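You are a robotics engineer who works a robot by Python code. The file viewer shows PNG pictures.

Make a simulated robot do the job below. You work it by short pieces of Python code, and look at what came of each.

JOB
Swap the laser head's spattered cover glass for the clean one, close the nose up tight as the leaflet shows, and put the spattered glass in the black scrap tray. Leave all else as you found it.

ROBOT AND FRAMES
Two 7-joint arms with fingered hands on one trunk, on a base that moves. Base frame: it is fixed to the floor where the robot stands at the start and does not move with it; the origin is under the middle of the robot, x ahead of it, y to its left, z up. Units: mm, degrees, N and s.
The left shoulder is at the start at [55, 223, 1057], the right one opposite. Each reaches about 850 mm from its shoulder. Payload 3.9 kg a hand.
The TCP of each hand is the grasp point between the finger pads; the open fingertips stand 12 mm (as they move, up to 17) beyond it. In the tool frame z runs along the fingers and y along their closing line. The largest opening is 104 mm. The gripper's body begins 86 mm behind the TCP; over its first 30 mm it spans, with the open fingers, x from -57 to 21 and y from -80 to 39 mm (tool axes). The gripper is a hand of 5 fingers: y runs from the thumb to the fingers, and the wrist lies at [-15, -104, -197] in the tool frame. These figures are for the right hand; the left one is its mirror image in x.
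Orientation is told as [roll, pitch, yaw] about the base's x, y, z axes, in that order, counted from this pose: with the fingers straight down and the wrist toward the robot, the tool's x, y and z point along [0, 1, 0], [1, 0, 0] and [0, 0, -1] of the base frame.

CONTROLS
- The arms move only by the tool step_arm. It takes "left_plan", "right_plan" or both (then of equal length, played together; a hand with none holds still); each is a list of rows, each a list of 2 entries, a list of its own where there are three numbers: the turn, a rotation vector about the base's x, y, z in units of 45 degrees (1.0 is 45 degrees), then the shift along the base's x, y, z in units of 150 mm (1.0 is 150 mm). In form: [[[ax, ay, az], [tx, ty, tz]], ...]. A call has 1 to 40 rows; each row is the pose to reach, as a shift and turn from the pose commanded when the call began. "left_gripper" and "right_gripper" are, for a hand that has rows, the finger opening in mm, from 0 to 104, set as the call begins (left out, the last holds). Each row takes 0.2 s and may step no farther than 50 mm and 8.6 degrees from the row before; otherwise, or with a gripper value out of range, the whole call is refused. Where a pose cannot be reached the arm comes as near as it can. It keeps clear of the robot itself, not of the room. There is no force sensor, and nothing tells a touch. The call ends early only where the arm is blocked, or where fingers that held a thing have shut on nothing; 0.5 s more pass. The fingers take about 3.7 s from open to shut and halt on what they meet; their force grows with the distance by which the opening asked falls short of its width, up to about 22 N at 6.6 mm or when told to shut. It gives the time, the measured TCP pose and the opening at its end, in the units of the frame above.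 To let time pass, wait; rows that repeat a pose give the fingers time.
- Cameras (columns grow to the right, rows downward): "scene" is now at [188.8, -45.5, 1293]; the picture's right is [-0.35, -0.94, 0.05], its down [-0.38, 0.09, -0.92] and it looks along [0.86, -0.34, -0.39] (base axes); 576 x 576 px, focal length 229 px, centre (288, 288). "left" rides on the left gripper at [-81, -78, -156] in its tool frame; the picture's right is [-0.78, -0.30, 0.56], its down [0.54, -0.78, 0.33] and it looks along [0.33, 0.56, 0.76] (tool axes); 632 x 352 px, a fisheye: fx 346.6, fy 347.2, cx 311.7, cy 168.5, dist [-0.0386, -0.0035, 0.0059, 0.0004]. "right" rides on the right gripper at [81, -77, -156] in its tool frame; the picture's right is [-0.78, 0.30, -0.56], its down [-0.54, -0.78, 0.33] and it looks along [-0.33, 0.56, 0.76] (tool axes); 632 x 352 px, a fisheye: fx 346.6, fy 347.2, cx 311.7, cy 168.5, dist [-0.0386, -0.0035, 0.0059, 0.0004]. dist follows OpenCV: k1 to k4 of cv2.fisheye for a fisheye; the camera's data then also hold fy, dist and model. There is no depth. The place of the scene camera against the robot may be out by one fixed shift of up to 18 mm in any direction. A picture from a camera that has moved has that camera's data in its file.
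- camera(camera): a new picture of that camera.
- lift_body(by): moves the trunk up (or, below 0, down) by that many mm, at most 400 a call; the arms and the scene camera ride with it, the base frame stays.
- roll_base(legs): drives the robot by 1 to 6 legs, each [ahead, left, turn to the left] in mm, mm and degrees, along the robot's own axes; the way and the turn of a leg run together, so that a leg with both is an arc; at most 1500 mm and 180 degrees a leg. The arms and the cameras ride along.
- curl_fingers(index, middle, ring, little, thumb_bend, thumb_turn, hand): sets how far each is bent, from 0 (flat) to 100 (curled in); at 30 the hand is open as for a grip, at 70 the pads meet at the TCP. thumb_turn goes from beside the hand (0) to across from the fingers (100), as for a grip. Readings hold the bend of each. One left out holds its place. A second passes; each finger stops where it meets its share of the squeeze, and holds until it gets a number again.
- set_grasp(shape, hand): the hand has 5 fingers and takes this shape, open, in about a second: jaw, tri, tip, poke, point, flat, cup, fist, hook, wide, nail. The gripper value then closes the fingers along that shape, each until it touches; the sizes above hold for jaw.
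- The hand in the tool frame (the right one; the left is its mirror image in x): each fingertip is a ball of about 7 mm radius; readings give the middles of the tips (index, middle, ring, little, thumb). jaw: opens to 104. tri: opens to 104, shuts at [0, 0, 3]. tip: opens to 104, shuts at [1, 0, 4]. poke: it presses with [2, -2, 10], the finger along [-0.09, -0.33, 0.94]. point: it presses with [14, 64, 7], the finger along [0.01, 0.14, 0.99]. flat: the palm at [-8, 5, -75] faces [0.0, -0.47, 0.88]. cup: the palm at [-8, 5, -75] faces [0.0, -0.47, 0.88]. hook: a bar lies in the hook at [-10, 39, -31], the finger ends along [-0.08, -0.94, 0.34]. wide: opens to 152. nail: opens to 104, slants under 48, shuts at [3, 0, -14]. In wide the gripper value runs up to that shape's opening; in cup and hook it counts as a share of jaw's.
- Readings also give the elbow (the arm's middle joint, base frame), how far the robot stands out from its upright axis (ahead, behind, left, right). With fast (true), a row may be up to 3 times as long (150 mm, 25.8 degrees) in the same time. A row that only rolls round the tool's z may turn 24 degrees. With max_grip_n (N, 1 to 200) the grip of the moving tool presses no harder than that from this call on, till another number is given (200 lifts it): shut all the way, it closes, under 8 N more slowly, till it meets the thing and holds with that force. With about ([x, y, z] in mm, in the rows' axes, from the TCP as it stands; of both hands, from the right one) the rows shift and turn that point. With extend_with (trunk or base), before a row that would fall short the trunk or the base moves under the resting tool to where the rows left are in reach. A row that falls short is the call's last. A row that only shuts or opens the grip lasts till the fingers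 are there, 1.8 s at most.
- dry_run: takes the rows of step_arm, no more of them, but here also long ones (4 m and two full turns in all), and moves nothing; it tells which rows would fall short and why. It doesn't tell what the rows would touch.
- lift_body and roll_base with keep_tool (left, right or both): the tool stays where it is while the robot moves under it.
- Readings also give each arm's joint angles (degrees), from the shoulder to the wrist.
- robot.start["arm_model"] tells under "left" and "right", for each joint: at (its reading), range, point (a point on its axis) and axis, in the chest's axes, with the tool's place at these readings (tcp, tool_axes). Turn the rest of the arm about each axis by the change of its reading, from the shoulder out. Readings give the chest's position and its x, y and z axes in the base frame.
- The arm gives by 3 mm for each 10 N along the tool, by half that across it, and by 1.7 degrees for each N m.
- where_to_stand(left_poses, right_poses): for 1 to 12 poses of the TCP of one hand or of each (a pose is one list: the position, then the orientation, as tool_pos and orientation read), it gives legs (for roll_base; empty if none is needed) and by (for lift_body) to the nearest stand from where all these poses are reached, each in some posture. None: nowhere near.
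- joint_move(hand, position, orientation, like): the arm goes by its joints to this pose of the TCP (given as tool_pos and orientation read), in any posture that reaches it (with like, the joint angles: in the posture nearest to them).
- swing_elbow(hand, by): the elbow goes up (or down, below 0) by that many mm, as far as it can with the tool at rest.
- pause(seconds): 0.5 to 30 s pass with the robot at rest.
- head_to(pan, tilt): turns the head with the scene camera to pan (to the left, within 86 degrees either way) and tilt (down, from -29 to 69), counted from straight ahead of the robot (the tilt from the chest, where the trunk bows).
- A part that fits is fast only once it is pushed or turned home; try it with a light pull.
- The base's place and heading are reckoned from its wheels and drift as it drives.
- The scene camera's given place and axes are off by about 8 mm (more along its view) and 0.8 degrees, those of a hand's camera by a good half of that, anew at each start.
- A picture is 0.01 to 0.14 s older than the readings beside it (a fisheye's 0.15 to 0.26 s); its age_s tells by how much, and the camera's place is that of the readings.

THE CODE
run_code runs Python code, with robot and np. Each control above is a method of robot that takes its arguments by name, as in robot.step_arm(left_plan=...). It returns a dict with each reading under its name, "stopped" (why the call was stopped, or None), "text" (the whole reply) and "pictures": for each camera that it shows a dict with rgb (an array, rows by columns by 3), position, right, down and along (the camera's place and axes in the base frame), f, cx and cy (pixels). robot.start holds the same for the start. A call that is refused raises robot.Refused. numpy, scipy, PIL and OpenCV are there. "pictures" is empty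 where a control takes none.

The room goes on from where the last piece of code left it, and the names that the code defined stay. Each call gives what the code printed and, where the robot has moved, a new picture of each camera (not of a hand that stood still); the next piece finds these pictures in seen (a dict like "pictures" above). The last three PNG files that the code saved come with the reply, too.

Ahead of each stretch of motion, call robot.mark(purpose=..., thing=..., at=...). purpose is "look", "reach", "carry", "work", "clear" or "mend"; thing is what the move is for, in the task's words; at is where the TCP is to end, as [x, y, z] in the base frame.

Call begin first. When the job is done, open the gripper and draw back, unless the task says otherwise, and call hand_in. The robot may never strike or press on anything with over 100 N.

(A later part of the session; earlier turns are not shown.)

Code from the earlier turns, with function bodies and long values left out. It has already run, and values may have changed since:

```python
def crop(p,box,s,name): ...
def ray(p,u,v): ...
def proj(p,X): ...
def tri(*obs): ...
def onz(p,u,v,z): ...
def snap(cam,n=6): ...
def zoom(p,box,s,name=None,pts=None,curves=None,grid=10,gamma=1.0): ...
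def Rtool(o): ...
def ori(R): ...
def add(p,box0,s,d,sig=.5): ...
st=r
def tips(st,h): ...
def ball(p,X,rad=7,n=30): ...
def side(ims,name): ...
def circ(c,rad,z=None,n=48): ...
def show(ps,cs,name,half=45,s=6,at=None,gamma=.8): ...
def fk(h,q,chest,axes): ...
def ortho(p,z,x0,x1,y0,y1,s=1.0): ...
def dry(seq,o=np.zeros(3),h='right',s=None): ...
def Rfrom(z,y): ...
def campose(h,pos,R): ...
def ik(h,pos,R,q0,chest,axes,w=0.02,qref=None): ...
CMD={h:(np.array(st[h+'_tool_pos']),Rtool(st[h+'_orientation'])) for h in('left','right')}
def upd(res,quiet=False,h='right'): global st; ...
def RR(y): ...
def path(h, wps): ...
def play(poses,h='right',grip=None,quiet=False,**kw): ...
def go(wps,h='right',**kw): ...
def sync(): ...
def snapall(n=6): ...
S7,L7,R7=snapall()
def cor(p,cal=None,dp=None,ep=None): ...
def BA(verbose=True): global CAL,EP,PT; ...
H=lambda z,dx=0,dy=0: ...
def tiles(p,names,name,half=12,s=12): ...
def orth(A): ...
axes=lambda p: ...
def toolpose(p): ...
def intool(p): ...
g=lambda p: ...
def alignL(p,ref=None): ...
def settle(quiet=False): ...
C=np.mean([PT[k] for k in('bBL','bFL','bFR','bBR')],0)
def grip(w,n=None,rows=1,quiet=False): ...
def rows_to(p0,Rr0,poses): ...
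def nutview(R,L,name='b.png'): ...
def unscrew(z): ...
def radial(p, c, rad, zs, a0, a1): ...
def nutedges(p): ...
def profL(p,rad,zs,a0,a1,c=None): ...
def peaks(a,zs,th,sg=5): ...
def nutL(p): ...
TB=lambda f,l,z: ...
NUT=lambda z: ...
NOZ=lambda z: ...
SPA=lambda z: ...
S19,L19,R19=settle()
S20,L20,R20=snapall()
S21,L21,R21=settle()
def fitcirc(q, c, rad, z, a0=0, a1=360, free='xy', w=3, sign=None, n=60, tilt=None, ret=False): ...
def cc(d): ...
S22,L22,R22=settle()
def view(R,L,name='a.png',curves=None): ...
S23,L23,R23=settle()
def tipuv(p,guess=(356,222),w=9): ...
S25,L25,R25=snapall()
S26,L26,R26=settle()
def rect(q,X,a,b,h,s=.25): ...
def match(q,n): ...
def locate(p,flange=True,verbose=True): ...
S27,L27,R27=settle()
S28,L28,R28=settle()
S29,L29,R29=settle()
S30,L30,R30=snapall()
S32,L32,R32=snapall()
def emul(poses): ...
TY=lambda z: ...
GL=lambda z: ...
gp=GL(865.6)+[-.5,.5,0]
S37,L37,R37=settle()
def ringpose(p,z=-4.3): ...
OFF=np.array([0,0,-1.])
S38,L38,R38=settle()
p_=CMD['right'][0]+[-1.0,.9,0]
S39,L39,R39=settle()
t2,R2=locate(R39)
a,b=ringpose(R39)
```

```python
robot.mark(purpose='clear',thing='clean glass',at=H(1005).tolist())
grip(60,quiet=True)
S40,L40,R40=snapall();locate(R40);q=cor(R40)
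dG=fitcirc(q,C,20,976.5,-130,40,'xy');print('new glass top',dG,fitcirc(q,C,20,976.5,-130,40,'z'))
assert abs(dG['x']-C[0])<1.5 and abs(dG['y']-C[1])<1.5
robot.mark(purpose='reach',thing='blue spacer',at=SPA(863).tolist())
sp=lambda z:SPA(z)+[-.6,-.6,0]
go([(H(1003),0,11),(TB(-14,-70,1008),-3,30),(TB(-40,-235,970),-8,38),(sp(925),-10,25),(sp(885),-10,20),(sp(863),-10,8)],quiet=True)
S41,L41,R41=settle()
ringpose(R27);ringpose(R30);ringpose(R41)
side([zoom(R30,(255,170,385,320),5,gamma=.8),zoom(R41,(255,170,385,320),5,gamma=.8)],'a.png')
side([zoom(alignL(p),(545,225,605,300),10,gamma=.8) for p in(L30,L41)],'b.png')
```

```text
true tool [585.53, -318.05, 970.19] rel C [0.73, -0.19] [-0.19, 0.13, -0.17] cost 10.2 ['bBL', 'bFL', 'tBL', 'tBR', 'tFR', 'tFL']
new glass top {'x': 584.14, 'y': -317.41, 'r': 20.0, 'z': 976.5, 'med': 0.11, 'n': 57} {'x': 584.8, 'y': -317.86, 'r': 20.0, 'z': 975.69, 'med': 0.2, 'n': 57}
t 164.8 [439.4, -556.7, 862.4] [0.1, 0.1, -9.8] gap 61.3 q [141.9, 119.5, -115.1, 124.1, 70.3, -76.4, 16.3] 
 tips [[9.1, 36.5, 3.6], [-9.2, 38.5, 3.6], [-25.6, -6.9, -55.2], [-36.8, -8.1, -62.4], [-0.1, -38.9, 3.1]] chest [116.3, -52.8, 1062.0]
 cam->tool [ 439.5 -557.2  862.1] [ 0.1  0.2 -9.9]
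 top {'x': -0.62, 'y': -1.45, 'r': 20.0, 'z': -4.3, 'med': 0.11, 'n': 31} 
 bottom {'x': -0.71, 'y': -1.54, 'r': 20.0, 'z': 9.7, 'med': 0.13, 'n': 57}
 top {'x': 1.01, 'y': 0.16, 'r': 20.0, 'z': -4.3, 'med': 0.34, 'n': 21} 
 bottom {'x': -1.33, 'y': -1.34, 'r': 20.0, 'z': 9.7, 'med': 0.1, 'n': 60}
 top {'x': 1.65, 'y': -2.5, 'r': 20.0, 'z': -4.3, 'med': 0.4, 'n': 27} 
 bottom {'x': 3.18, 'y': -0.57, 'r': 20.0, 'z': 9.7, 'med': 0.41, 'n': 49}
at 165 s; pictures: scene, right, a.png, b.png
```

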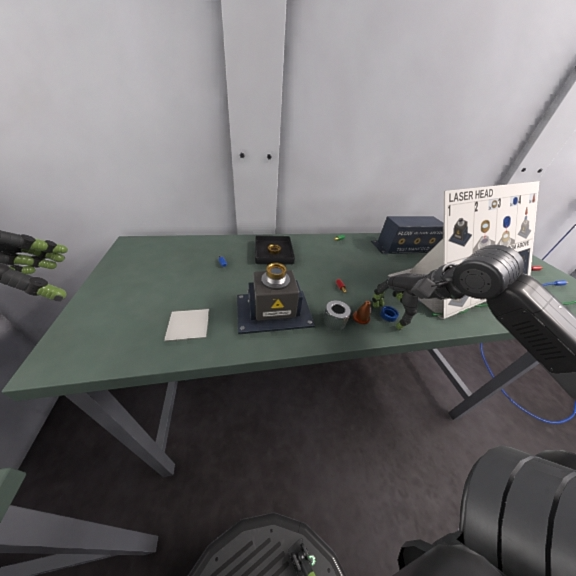

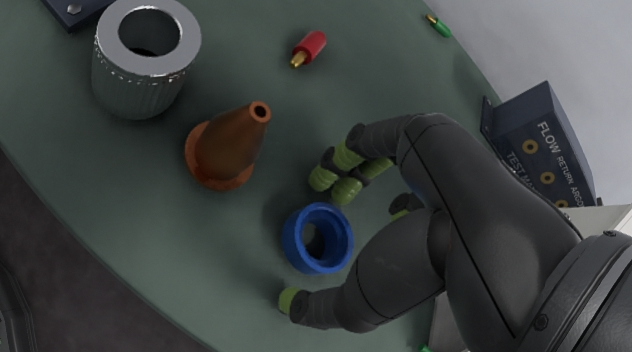

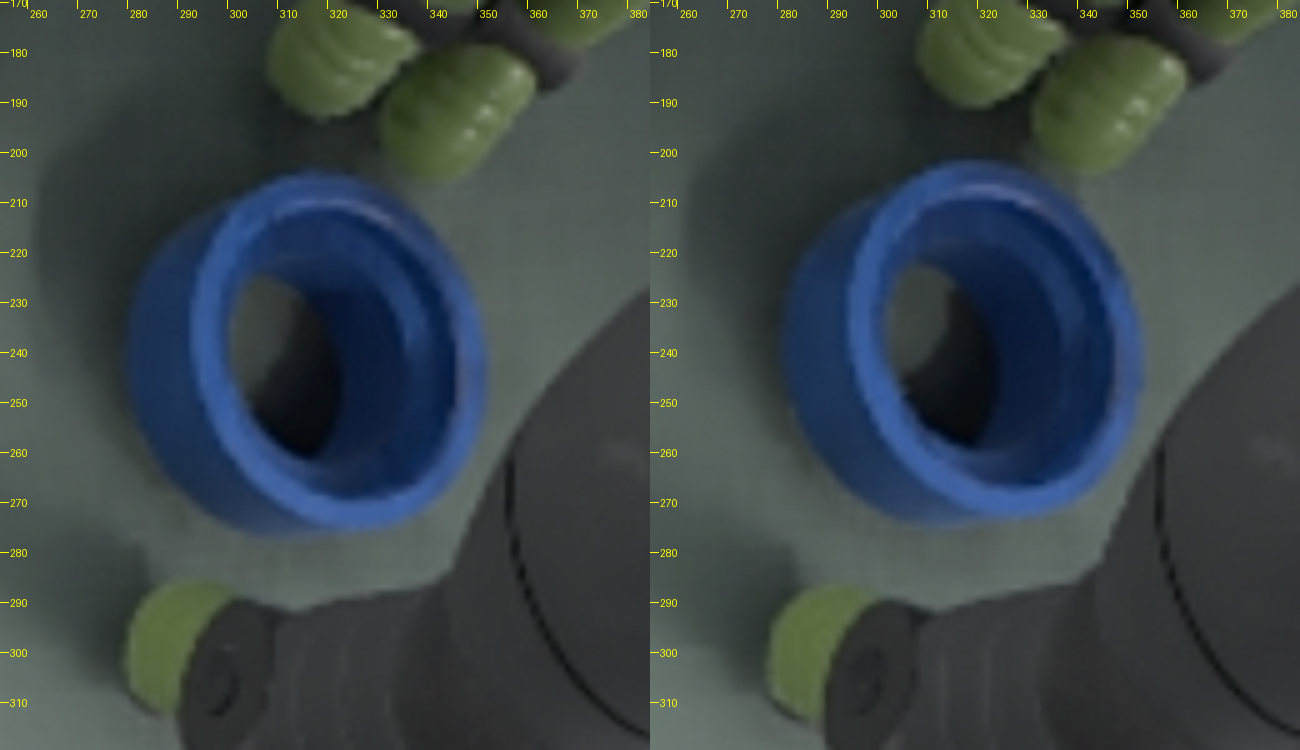

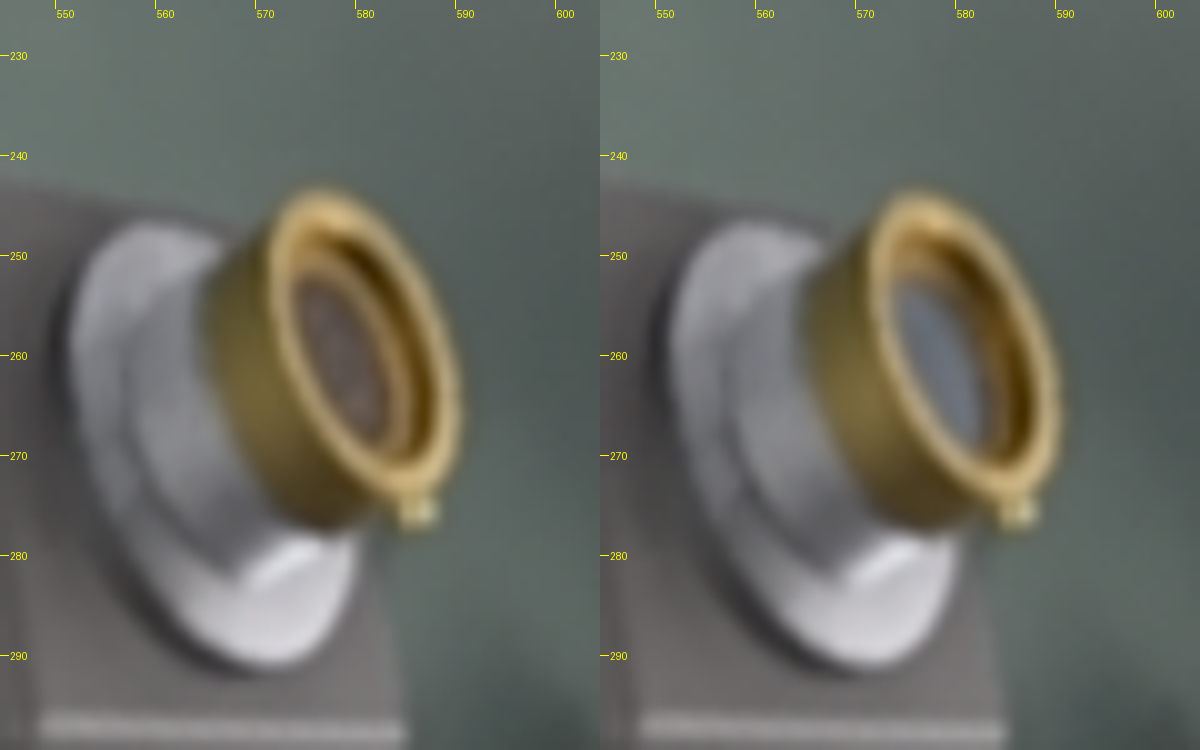

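```python
gp=sp(864.4)+[1.2,0,0]
go([(gp,-10)]*4,grip=0,max_grip_n=12,quiet=True)
S42,L42,R42=settle()
def bluepose(p,z=-4.5):
    q=intool(p);s=(1,.5,-1.5);a=fitcirc(q,(-.5,-1.5),20,z,[(110,235)],None,'xy',sign=s,w=4);b=fitcirc(q,(a['x'],a['y']),20,z+14,-65,40,'xy',sign=s)
    print(' top',a,'\n bottom',b);return a,b
bluepose(R27);bluepose(R28);bluepose(R42)
side([zoom(R28,(255,170,385,320),5,gamma=.8),zoom(R42,(255,170,385,320),5,gamma=.8)],'a.png')
```

```text
t 166.6 [439.1, -557.2, 865.5] [0.1, 0.1, -9.8] gap 33.4 q [142.0, 119.2, -115.0, 123.9, 70.4, -76.6, 16.4] 
 tips [[8.6, 22.2, 3.4], [-8.7, 22.9, 4.6], [-24.7, -6.7, -58.8], [-35.7, -6.9, -65.3], [-0.3, -25.3, 3.2]] chest [116.3, -52.8, 1062.0]
 cam->tool [ 440.7 -557.2  864.4] [ 0.2  0.  -9.9]
 top {'x': -0.52, 'y': -1.59, 'r': 20.0, 'z': -4.5, 'med': 0.08, 'n': 32} 
 bottom {'x': -0.57, 'y': -1.56, 'r': 20.0, 'z': 9.5, 'med': 0.1, 'n': 60}
 top {'x': -0.33, 'y': -1.59, 'r': 20.0, 'z': -4.5, 'med': 0.1, 'n': 32} 
 bottom {'x': -0.48, 'y': -1.78, 'r': 20.0, 'z': 9.5, 'med': 0.09, 'n': 60}
 top {'x': -1.89, 'y': -1.84, 'r': 20.0, 'z': -4.5, 'med': 0.1, 'n': 32} 
 bottom {'x': -2.19, 'y': -1.48, 'r': 20.0, 'z': 9.5, 'med': 0.1, 'n': 60}
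at 167 s; pictures: scene, right, a.png
```

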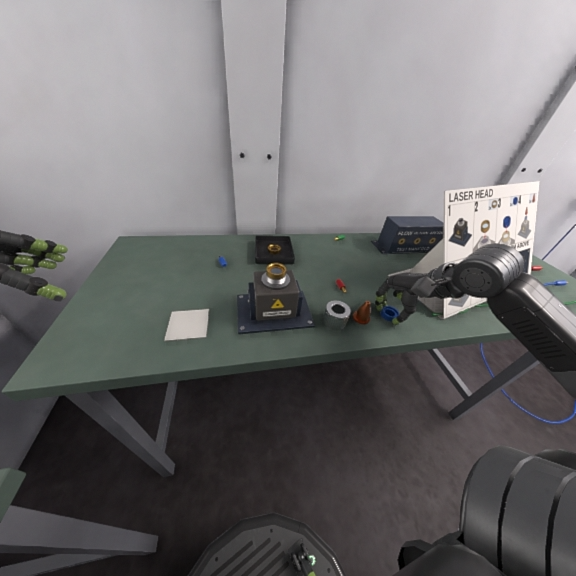

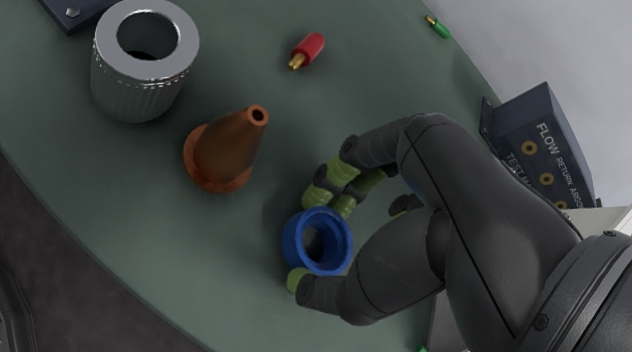

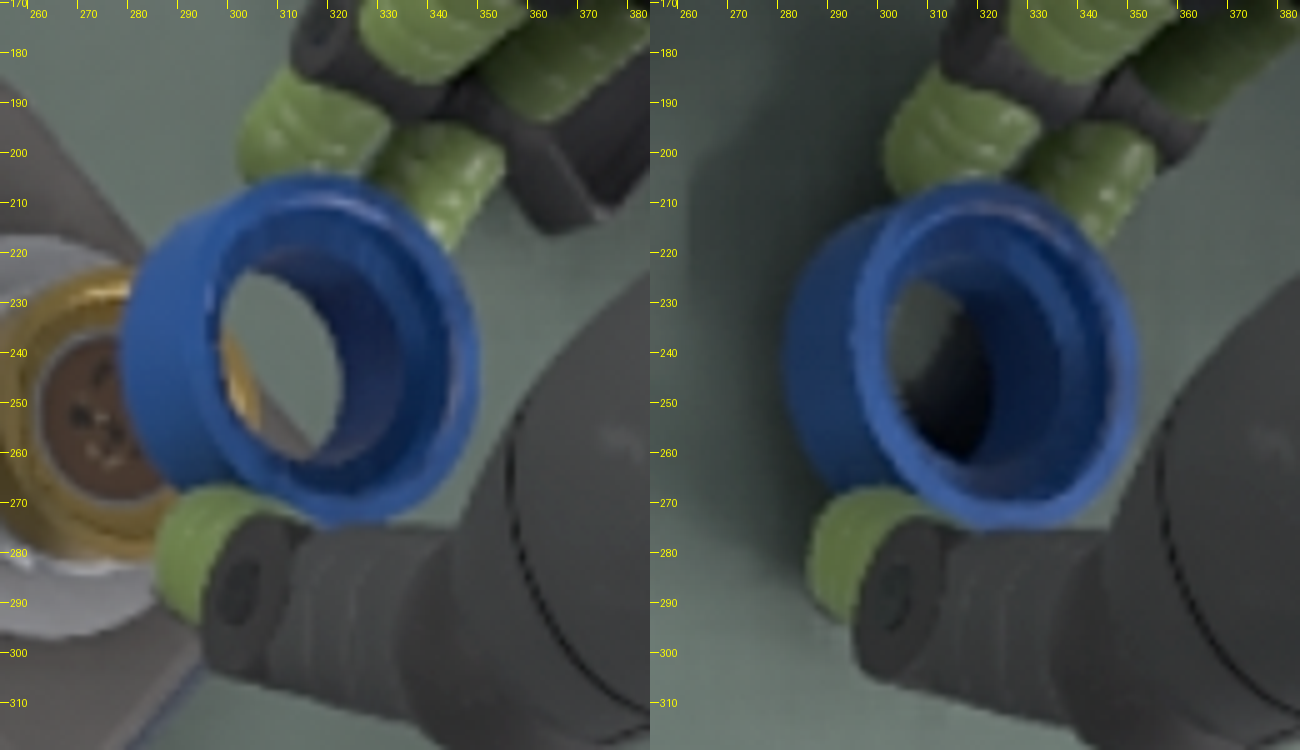

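```python
robot.mark(purpose='carry',thing='blue spacer',at=H(986,1.3,2.2).tolist())
OFF=np.array([-.6,1.3,-1.3])
go([(gp+[0,0,14],-10,7),(gp+[0,0,80],-10,22),(TB(-36,-200,1005),-7,35),(TB(-12,-60,1024),-2,35),(H(1016,1.3,2.2)+OFF,0,22),(H(994.5,1.3,2.2)+OFF,0,7)],quiet=True)
S43,L43,R43=settle();t2,R2=locate(R43)
a,b=bluepose(R43);e=t2+R2@[(a['x']+b['x'])/2,(a['y']+b['y'])/2,9.5]-[C[0],C[1],0];print('ring centre rel C',e)
view(R43,L43)
sg=(1,.5,-1.5)
def Lq(p): a=alignL(p);q=cor(L7);q['rgb']=a['rgb'];return q
print('L ref',fitcirc(Lq(L26),C,20,976.5,[(20,170)],None,'xz',sign=sg),'now',fitcirc(Lq(L43),C,20,e[2],[(40,150)],None,'xz',sign=sg))
```

```text
t 171.6 [584.8, -314.5, 994.2] [0.1, 0.2, 0.1] gap 33.0 q [137.6, 63.2, -109.2, 118.4, 82.1, -73.9, 55.9] 
 tips [[8.9, 20.9, 3.4], [-8.7, 22.9, 4.6], [-25.3, -3.9, -65.5], [-37.1, -5.8, -69.7], [-0.3, -25.3, 3.2]] chest [116.4, -51.8, 1062.8]
 cam->tool [ 584.7 -315.1  992.8] [-0.   0.2  0. ]
true tool [586.5, -315.52, 994.1] rel C [1.7, 2.34] [0.05, 0.19, 0.03] cost 9.5 ['bBL', 'bFL', 'tBL', 'tBR', 'tFR', 'tFL']
 top {'x': -1.97, 'y': -1.77, 'r': 20.0, 'z': -4.5, 'med': 0.1, 'n': 32} 
 bottom {'x': -2.49, 'y': -1.42, 'r': 20.0, 'z': 9.5, 'med': 0.1, 'n': 60}
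ring centre rel C [  0.1   0.1 984.6]
L ref {'x': 585.47, 'y': -317.86, 'r': 20.0, 'z': 976.56, 'med': 0.1, 'n': 38} now {'x': 586.34, 'y': -317.86, 'r': 20.0, 'z': 984.2, 'med': 0.11, 'n': 28}
at 172 s; pictures: scene, right, a.png
```

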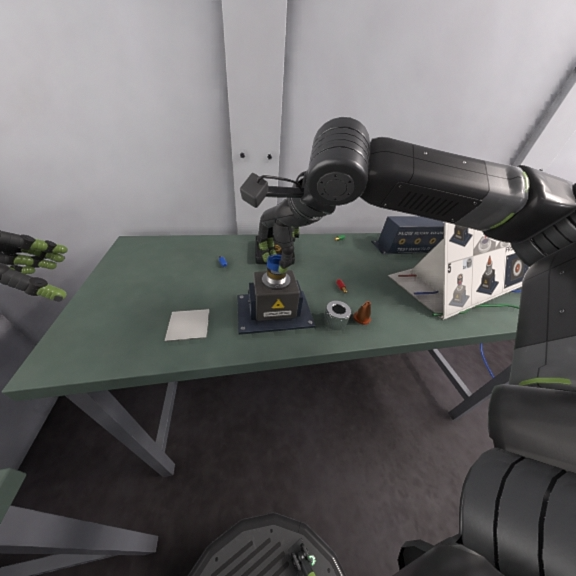

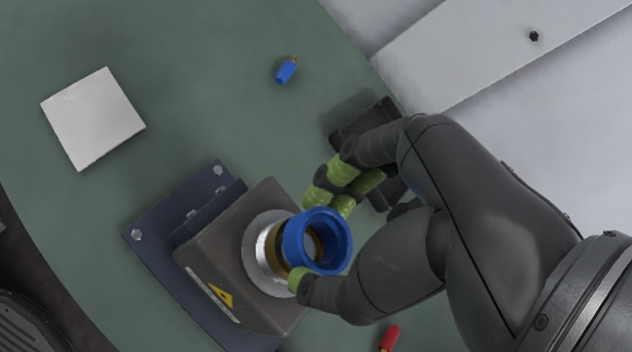

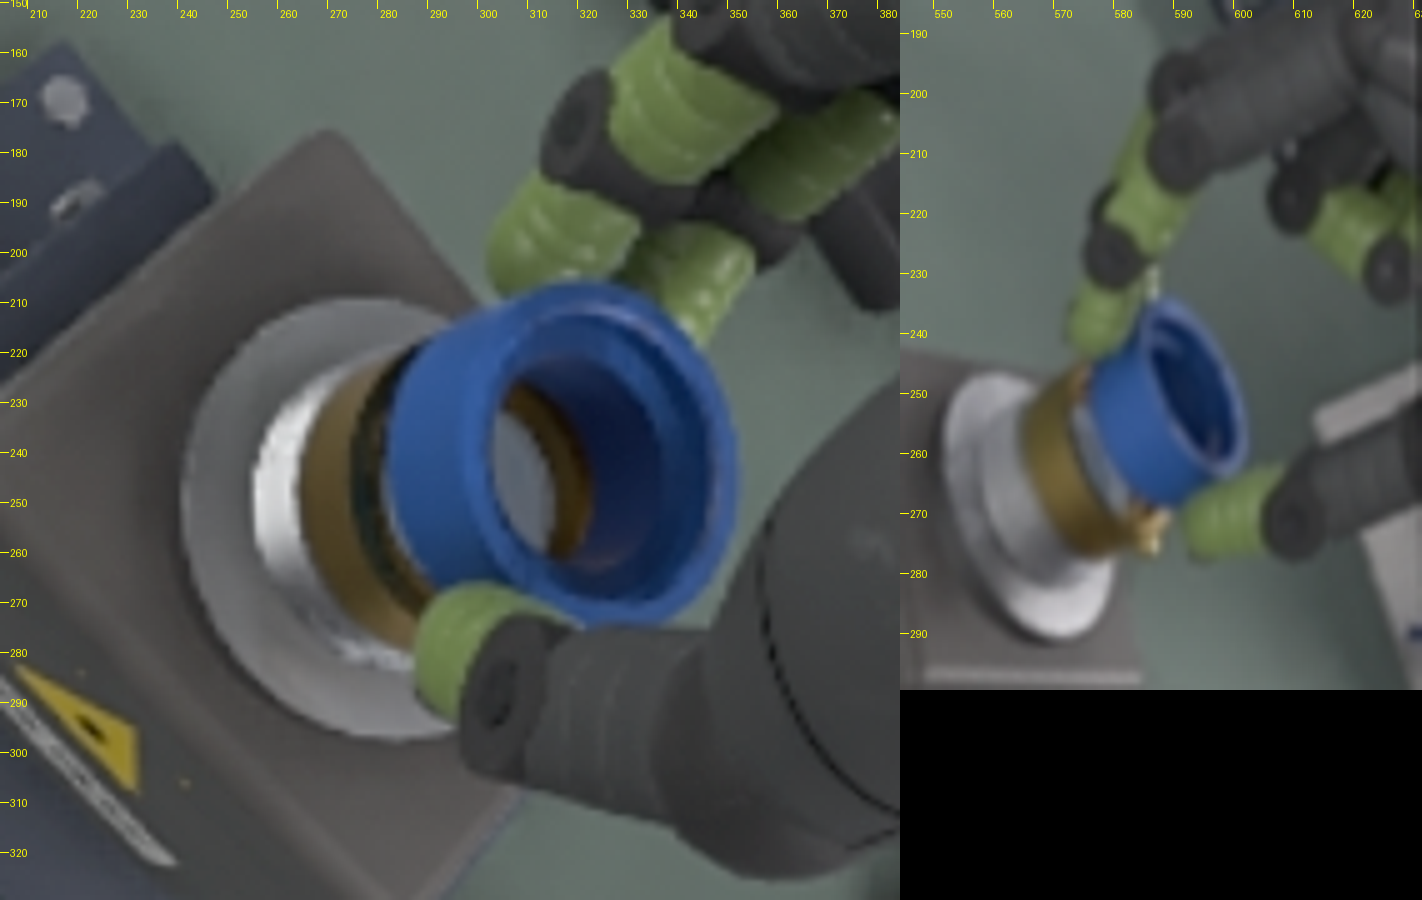

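```python
p_=CMD['right'][0]+[-.5,0,0]
go([(p_+[0,0,-1.5],0),(p_+[0,0,-8.8],0,1.7)],quiet=True)
S44,L44,R44=settle();t2,R2=locate(R44)
a,b=bluepose(R44);e=t2+R2@[(a['x']+b['x'])/2,(a['y']+b['y'])/2,9.5]-[C[0],C[1],0];print('ring centre rel C',e)
print('now',fitcirc(Lq(L44),C,20,e[2],[(40,150)],None,'xz',sign=sg))
side([zoom(alignL(p),(545,225,605,300),10,gamma=.8) for p in(L27,L44)],'b.png')
```

```text
t 173.4 [585.5, -314.4, 986.3] [0.1, 0.1, 0.1] gap 31.7 q [136.7, 63.5, -109.5, 119.0, 80.9, -73.3, 56.6] 
 tips [[9.9, 21.3, 3.6], [-10.0, 22.5, 4.3], [-25.3, -3.9, -65.5], [-37.1, -5.8, -69.7], [1.3, -25.7, 2.7]] chest [116.3, -51.7, 1062.8]
 cam->tool [ 586.2 -314.5  985.1] [-0.   0.1  0.1]
true tool [586.78, -315.3, 986.05] rel C [1.98, 2.56] [0.02, 0.09, 0.09] cost 7.1 ['bBL', 'bFL', 'tBL', 'tBR', 'tFR', 'tFL']
 top {'x': -2.01, 'y': -1.26, 'r': 20.0, 'z': -4.5, 'med': 0.11, 'n': 32} 
 bottom {'x': -2.26, 'y': -1.27, 'r': 20.0, 'z': 9.5, 'med': 0.1, 'n': 60}
ring centre rel C [  0.7   0.4 976.6]
now {'x': 586.56, 'y': -317.86, 'r': 20.0, 'z': 976.33, 'med': 0.09, 'n': 28}
at 173 s; pictures: scene, right, b.png
```

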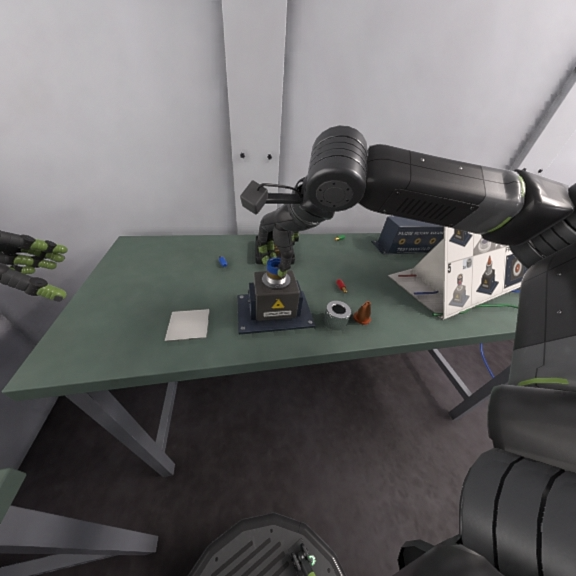

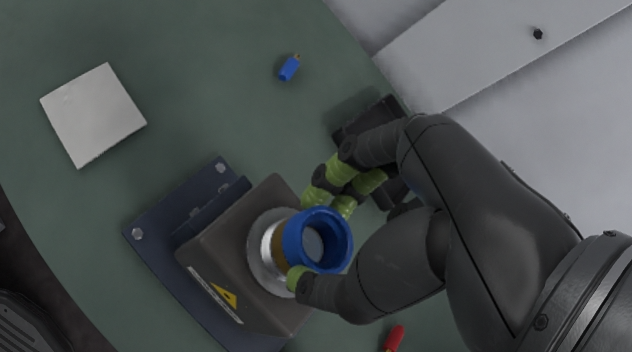

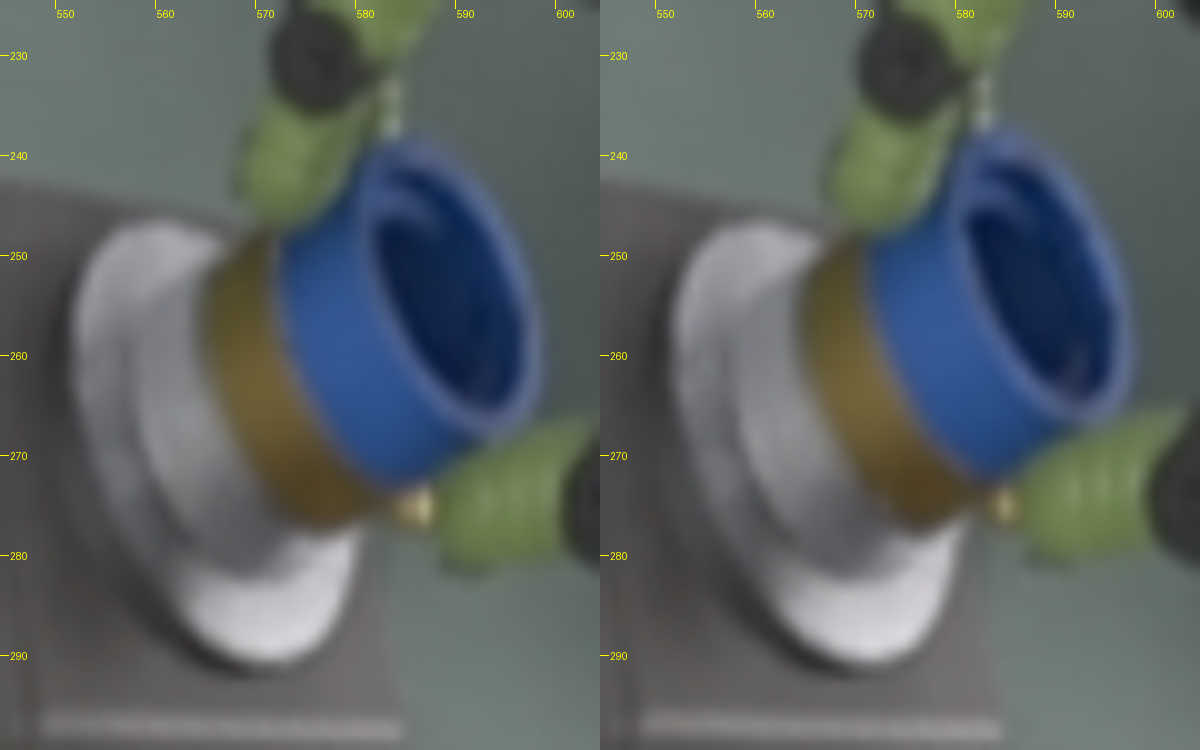

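```python
robot.mark(purpose='clear',thing='blue spacer',at=H(1017).tolist())
grip(62,quiet=True)
S45,L45,R45=snapall();locate(R45);q=cor(R45)
dS=fitcirc(q,C,20,990.5,-130,40,'xy',sign=sg);print('spacer top',dS)
assert abs(dS['x']-C[0])<2 and abs(dS['y']-C[1])<2
for p in(R41,R42,R29): locate(p,False,False)
X,e=tri((cor(R25),351.2,225.2),(cor(R42),257.5,114.5),(cor(R41),259.5,111));print('nozzle tip',X,e,onz(cor(R25),351.2,225.2,906))
nz=lambda z:np.append(onz(cor(R25),351.2,225.2,906)[:2],z)+[.5,.5,0]
robot.mark(purpose='reach',thing='copper nozzle',at=nz(871.5).tolist())
p_=CMD['right'][0]
go([(p_+[0,0,33],0,11),(TB(-14,-70,1020),-4,30),(TB(-38,-180,985),-12,35),(nz(945),-15,25),(nz(900),-15,16),(nz(871.3),-15,10)],quiet=True)
S46,L46,R46=settle()
side([zoom(R21,(255,170,385,320),5,gamma=.8),zoom(R46,(255,170,385,320),5,gamma=.8)],'a.png')
side([zoom(alignL(p),(545,225,605,300),10,gamma=.8) for p in(L25,L46)],'b.png')
```

```text
true tool [586.67, -315.38, 985.83] rel C [1.87, 2.48] [0.03, 0.18, 0.11] cost 7.3 ['bBL', 'bFL', 'tBL', 'tBR', 'tFR', 'tFL', 'dot']
spacer top {'x': 585.36, 'y': -317.53, 'r': 20.0, 'z': 990.5, 'med': 0.11, 'n': 60}
nozzle tip [ 465.  -491.1  906.1] [0.1, 0.4, 0.3] [ 465.  -491.2  906. ]
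t 179.6 [465.9, -489.0, 871.4] [-0.1, 0.1, -14.9] gap 62.1 q [139.1, 108.9, -119.3, 132.7, 63.0, -76.9, 41.1] 
 tips [[8.6, 38.3, 4.1], [-8.7, 37.4, 4.6], [-25.1, -7.2, -54.4], [-36.9, -8.4, -61.8], [0.1, -39.6, 3.4]] chest [114.5, -52.5, 1064.2]
 cam->tool [ 463.8 -491.7  871.7] [ -0.2   0.2 -15.1]
at 180 s; pictures: scene, right, a.png, b.png
```

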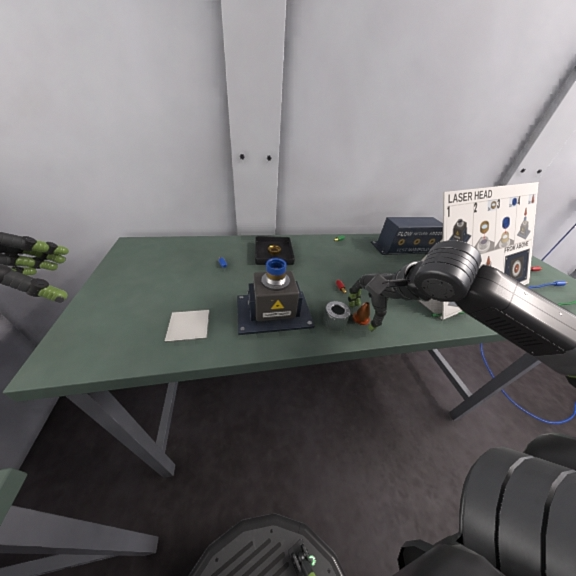

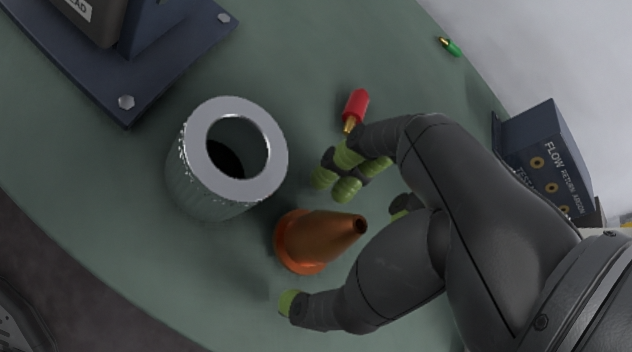

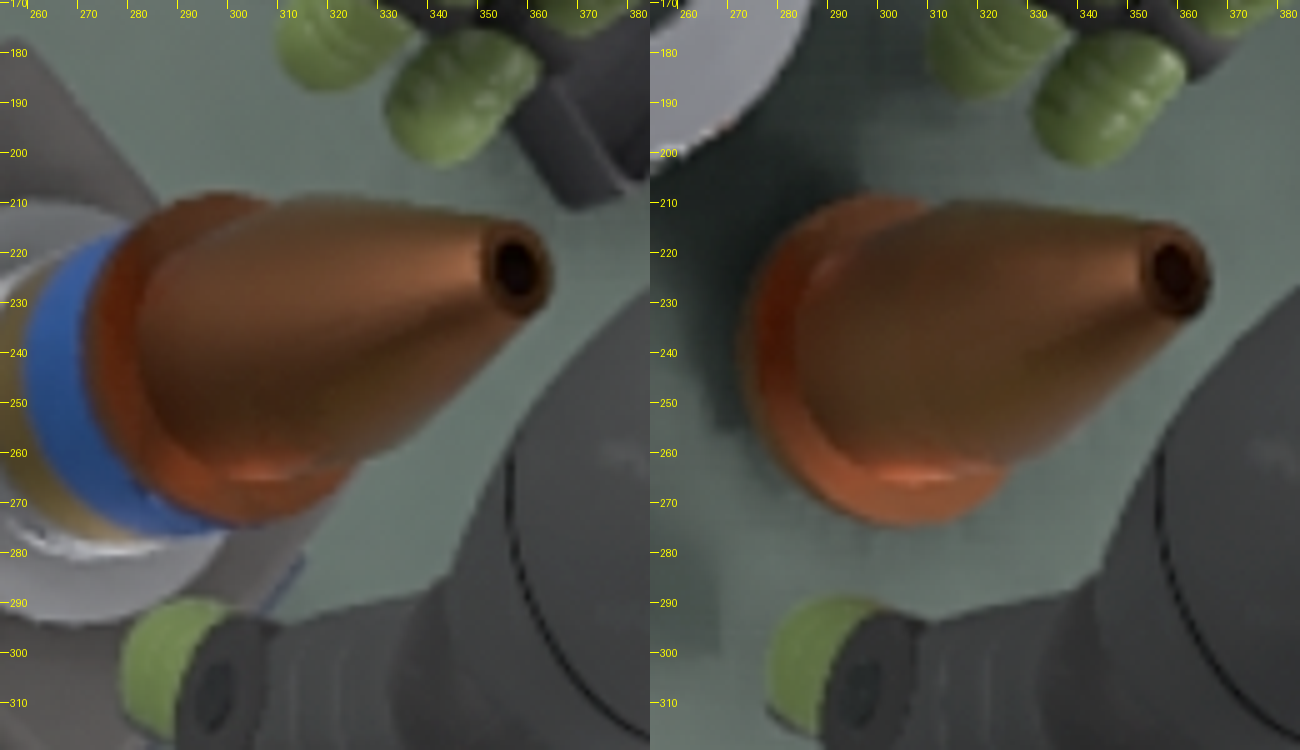

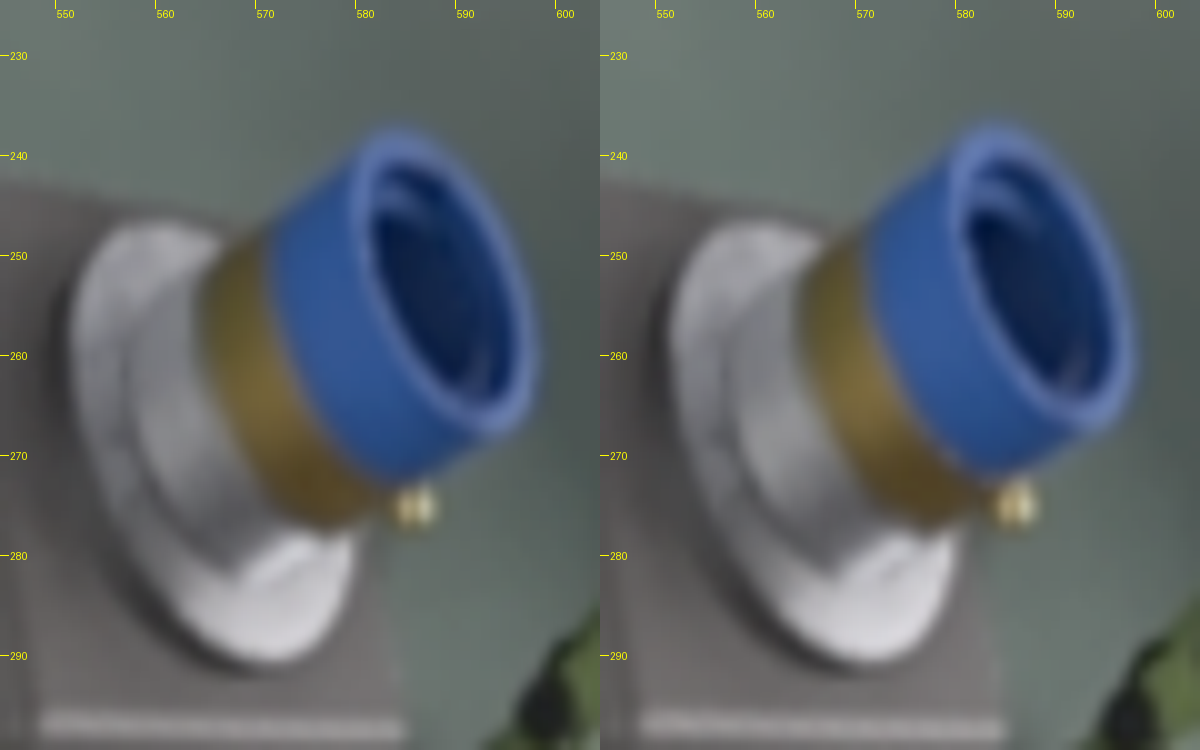

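```python
grip(0,n=12,rows=3,quiet=True)
S47,L47,R47=snapall();print(st['right_finger_gap'])
cu=(-1.5,.8,.8)
def nozpose(p):
    q=intool(p);a=fitcirc(q,(.5,-.5),4.8,-34.3,[(80,215)],None,'xy',w=4);b=fitcirc(q,(.5,-.5),20,17.2,[(-62,50)],None,'xy',sign=cu,w=4)
    print(' tip',a,'\n flange',b);return a,b
nozpose(R22);nozpose(R23);a,b=nozpose(R47)
assert 19<st['right_finger_gap']<28 and abs(a['x']-b['x'])<3 and abs(a['y']-b['y'])<3
robot.mark(purpose='carry',thing='copper nozzle',at=H(1007.5).tolist())
gp=CMD['right'][0];OFF=np.array([-1.0,1.2,-.9])
go([(gp+[0,0,14],-15,7),(gp+[0,0,70],-15,20),(TB(-36,-170,1015),-9,32),(TB(-12,-60,1046),-3,32),(H(1040,1.1,-.3)+OFF,0,22),(H(1016,1.1,-.3)+OFF,0,7)],quiet=True)
S48,L48,R48=settle();t2,R2=locate(R48)
a,b=nozpose(R48);e=t2+R2@[b['x'],b['y'],17.2]-[C[0],C[1],0];print('flange rel C',e,'tip',t2+R2@[a['x'],a['y'],-34.3]-[C[0],C[1],0])
t0,R0_=locate(R22);a0,b0=nozpose(R22);print('before',t0+R0_@[b0['x'],b0['y'],17.2]-[C[0],C[1],0],t0+R0_@[a0['x'],a0['y'],-34.3]-[C[0],C[1],0])
print('L ref',fitcirc(Lq(L22),C,20,990.5,[(40,150)],None,'xz',sign=cu),'now',fitcirc(Lq(L48),C,20,e[2],[(40,150)],None,'xz',sign=cu))
view(R48,L48)
```

```text
23.9
 tip {'x': 1.47, 'y': 0.09, 'r': 4.8, 'z': -34.3, 'med': 0.11, 'n': 34} 
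 flange {'x': 1.38, 'y': -0.73, 'r': 20.0, 'z': 17.2, 'med': 0.12, 'n': 28}
 tip {'x': 2.22, 'y': 0.21, 'r': 4.8, 'z': -34.3, 'med': 0.22, 'n': 34} 
 flange {'x': 1.34, 'y': -0.93, 'r': 20.0, 'z': 17.2, 'med': 0.31, 'n': 28}
 tip {'x': -0.2, 'y': -0.89, 'r': 4.8, 'z': -34.3, 'med': 0.2, 'n': 34} 
 flange {'x': -1.12, 'y': 0.61, 'r': 20.0, 'z': 17.2, 'med': 0.18, 'n': 25}
t 187.0 [584.3, -316.4, 1014.9] [0.0, -0.1, 0.2] gap 21.6 q [138.3, 63.0, -106.3, 116.8, 84.3, -76.4, 54.0] 
 tips [[9.4, 17.3, 4.6], [-9.2, 16.8, 3.5], [-24.1, -3.9, -64.5], [-36.9, -4.3, -70.6], [-0.4, -20.5, 3.2]] chest [116.3, -51.7, 1062.8]
 cam->tool [ 584.7 -318.4 1016. ] [ 0.  -0.1  0.2]
true tool [585.97, -317.52, 1015.58] rel C [1.17, 0.34] [0.07, -0.21, 0.1] cost 10.5 ['bBL', 'bFL', 'tBL', 'tBR', 'tFR', 'tFL', 'dot']
 tip {'x': 0.47, 'y': -0.24, 'r': 4.8, 'z': -34.3, 'med': 0.1, 'n': 34} 
 flange {'x': -0.13, 'y': -1.6, 'r': 20.0, 'z': 17.2, 'med': 0.21, 'n': 28}
flange rel C [ -0.4   0.2 998.4] tip [   0.8    0.8 1049.9]
true tool [585.61, -319.56, 1007.81] rel C [0.81, -1.7] [0.01, 0.2, -0.32] cost 6.4 ['bBL', 'bFL', 'tBL', 'tBR', 'tFR', 'tFL', 'dot']
 tip {'x': 1.47, 'y': 0.09, 'r': 4.8, 'z': -34.3, 'med': 0.11, 'n': 34} 
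 flange {'x': 1.38, 'y': -0.73, 'r': 20.0, 'z': 17.2, 'med': 0.12, 'n': 28}
before [  0.   -0.3 990.6] [   1.    -0.2 1042.1]
L ref {'x': 585.98, 'y': -317.86, 'r': 20.0, 'z': 990.81, 'med': 0.02, 'n': 28} now {'x': 587.87, 'y': -317.86, 'r': 20.0, 'z': 996.52, 'med': 0.43, 'n': 28}
at 187 s; pictures: scene, right, a.png
```

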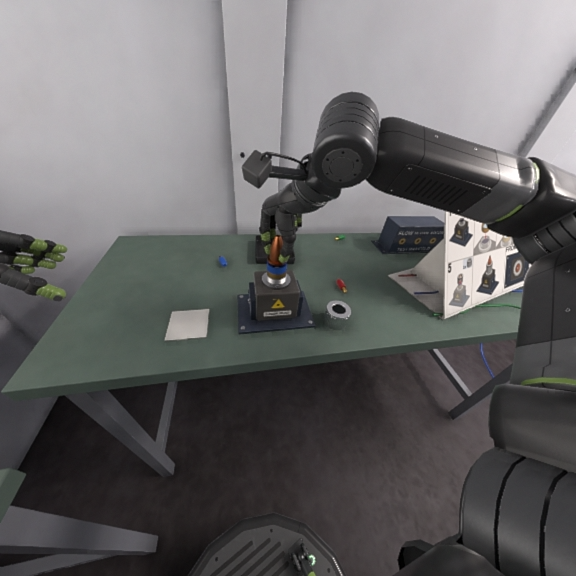

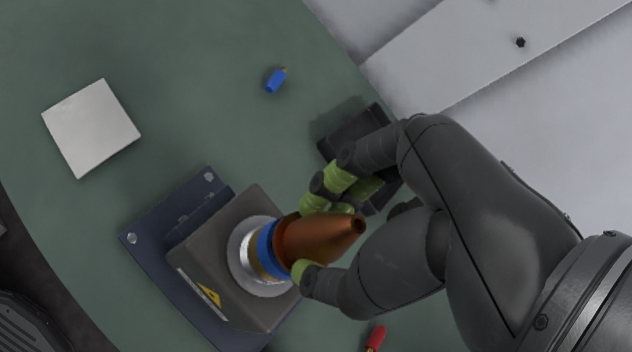

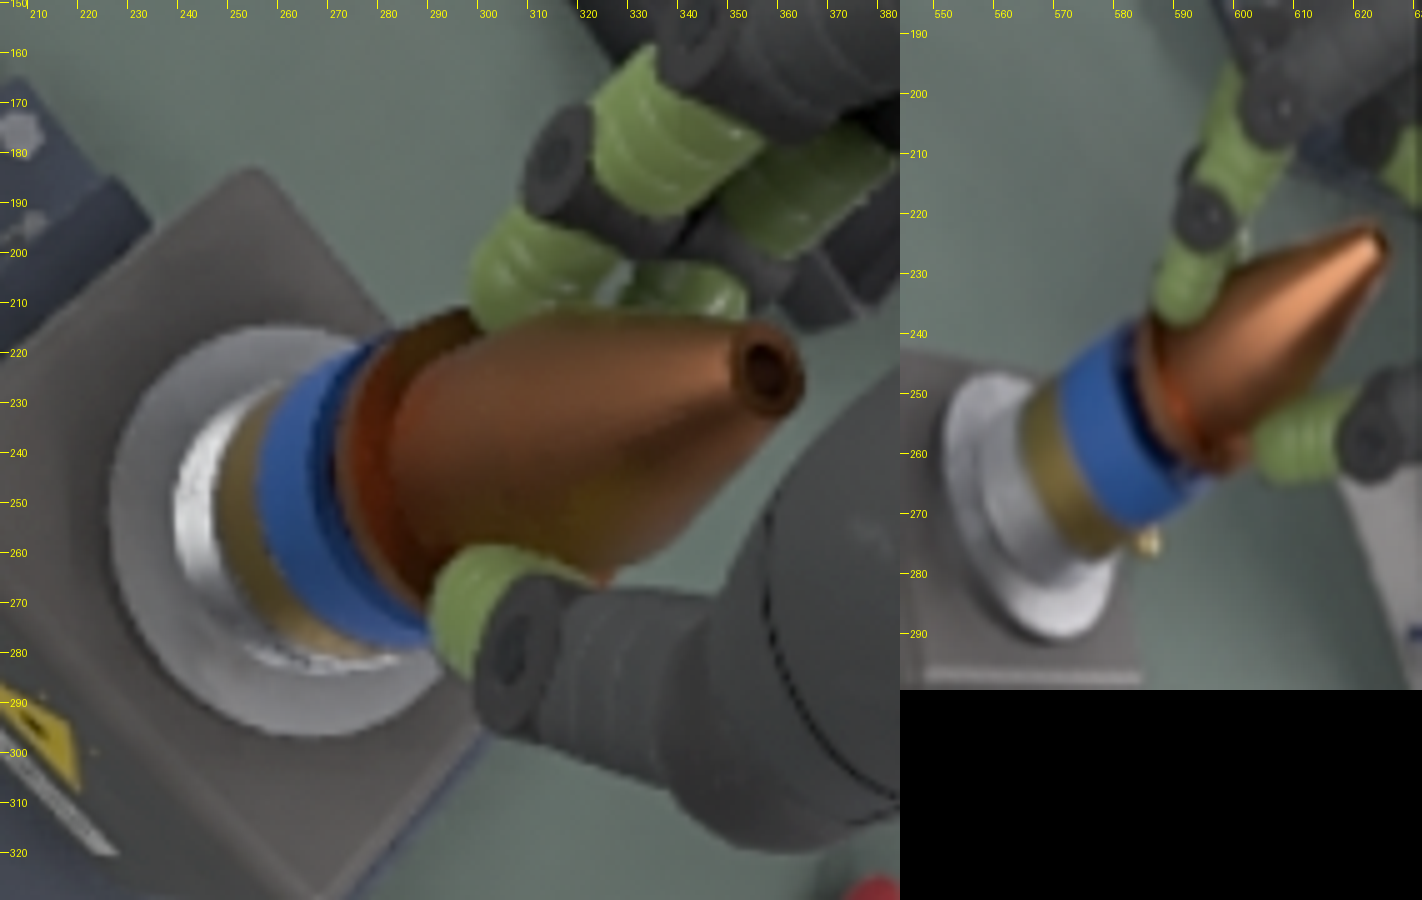

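```python
p_=CMD['right'][0]+[.3,-.1,0]
go([(p_+[0,0,-1.5],0),(p_+[0,0,-8.6],0,1.7)],quiet=True)
S49,L49,R49=settle();t2,R2=locate(R49)
a,b=nozpose(R49);e=t2+R2@[b['x'],b['y'],17.2]-[C[0],C[1],0];print('flange rel C',e,'tip',t2+R2@[a['x'],a['y'],-34.3]-[C[0],C[1],0])
print('now',fitcirc(Lq(L49),C,20,e[2],[(40,150)],None,'xz',sign=cu))
side([zoom(alignL(p),(545,215,632,300),8,gamma=.8) for p in(L22,L49)],'b.png')
```

```text
t 189.5 [585.1, -316.6, 1006.6] [0.0, 0.0, 0.2] gap 22.1 q [137.4, 63.4, -106.6, 117.4, 83.3, -75.7, 54.5] 
 tips [[9.1, 15.7, 4.6], [-8.7, 16.8, 2.2], [-24.1, -3.9, -64.5], [-36.9, -4.3, -70.6], [0.1, -20.7, 2.9]] chest [116.1, -51.6, 1062.8]
 cam->tool [ 585.5 -318.  1006.6] [-0.  -0.2  0.1]
true tool [586.33, -317.96, 1007.79] rel C [1.53, -0.1] [0.07, -0.17, 0.1] cost 10.4 ['bBL', 'bFL', 'tBL', 'tBR', 'tFR', 'tFL']
 tip {'x': -0.16, 'y': -0.84, 'r': 4.8, 'z': -34.3, 'med': 0.2, 'n': 34} 
 flange {'x': -0.09, 'y': -1.47, 'r': 20.0, 'z': 17.2, 'med': 0.12, 'n': 28}
flange rel C [  0.1  -0.2 990.6] tip [   0.6   -0.3 1042.1]
now {'x': 585.86, 'y': -317.86, 'r': 20.0, 'z': 990.7, 'med': 0.02, 'n': 28}
at 190 s; pictures: scene, right, b.png
```

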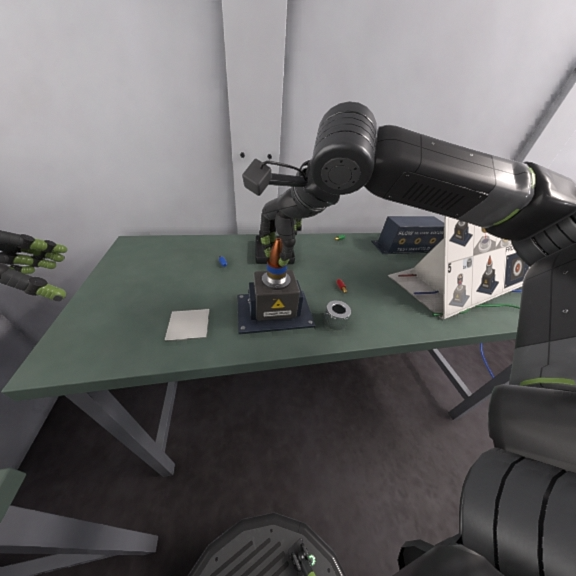

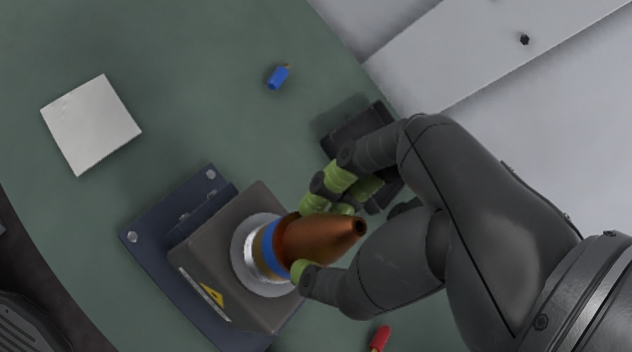

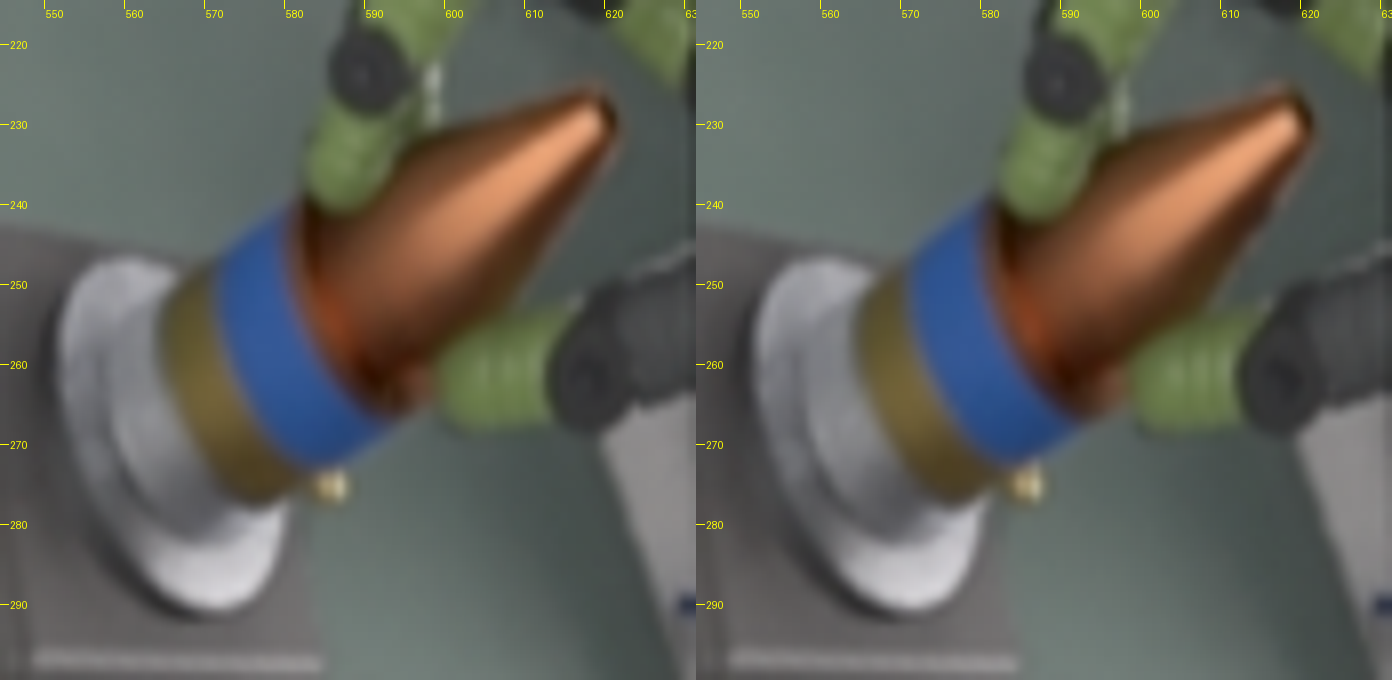

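```python
robot.mark(purpose='clear',thing='copper nozzle',at=H(1066).tolist())
grip(72,quiet=True);print(st['right_finger_gap'])
assert st['right_finger_gap']>55
nt=lambda z:np.array([491.2,-428.6,z])
robot.mark(purpose='reach',thing='knurled nut',at=nt(880.5).tolist())
p_=CMD['right'][0]
go([(p_+[0,0,58],0,15),(TB(-22,-70,1072),-5,25),(TB(-42,-130,1030),-10,30),(nt(930),-18,34),(nt(880.3),-20,12)],quiet=True)
S50,L50,R50=settle();locate(R50,False)
def nutpose(p,z=-10.8):
    q=intool(p);a=fitcirc(q,(0,-.5),15.8,z,-130,40,'xy',sign=(1,1,1),w=4);print(' hole',a);return a
nutpose(R19);nutpose(R50)
print('inner bottom',fitcirc(intool(R19),(.2,-.6),22,30,100,160,'r'))
side([zoom(R19,(245,170,385,320),5,gamma=.8),zoom(R50,(245,170,385,320),5,gamma=.8)],'a.png')
side([zoom(alignL(p),(545,215,632,300),8,gamma=.8) for p in(L20,L50)],'b.png')
```

```text
73.0
t 196.3 [492.0, -427.6, 880.8] [-0.1, 0.0, -20.1] gap 73.1 q [128.9, 92.6, -114.0, 136.9, 59.8, -79.1, 66.4] 
 tips [[8.9, 42.7, 3.3], [-9.4, 43.3, 4.1], [-24.4, -7.3, -56.0], [-37.5, -7.2, -61.7], [0.0, -44.4, 2.9]] chest [116.0, -51.6, 1063.5]
 cam->tool [ 491.5 -429.   880.9] [  0.    0.1 -20.1]
true tool [492.1, -429.26, 880.5] rel C [-92.7, -111.4] [0.01, 0.09, -20.15] cost 3.0 ['bBR', 'dot']
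 hole {'x': -0.13, 'y': -0.4, 'r': 15.8, 'z': -10.8, 'med': 0.22, 'n': 59}
 hole {'x': -0.5, 'y': -1.5, 'r': 15.8, 'z': -10.8, 'med': 0.3, 'n': 60}
inner bottom {'x': 0.2, 'y': -0.6, 'r': 22.56, 'z': 30.0, 'med': 0.19, 'n': 60}
at 196 s; pictures: scene, right, a.png, b.png
```

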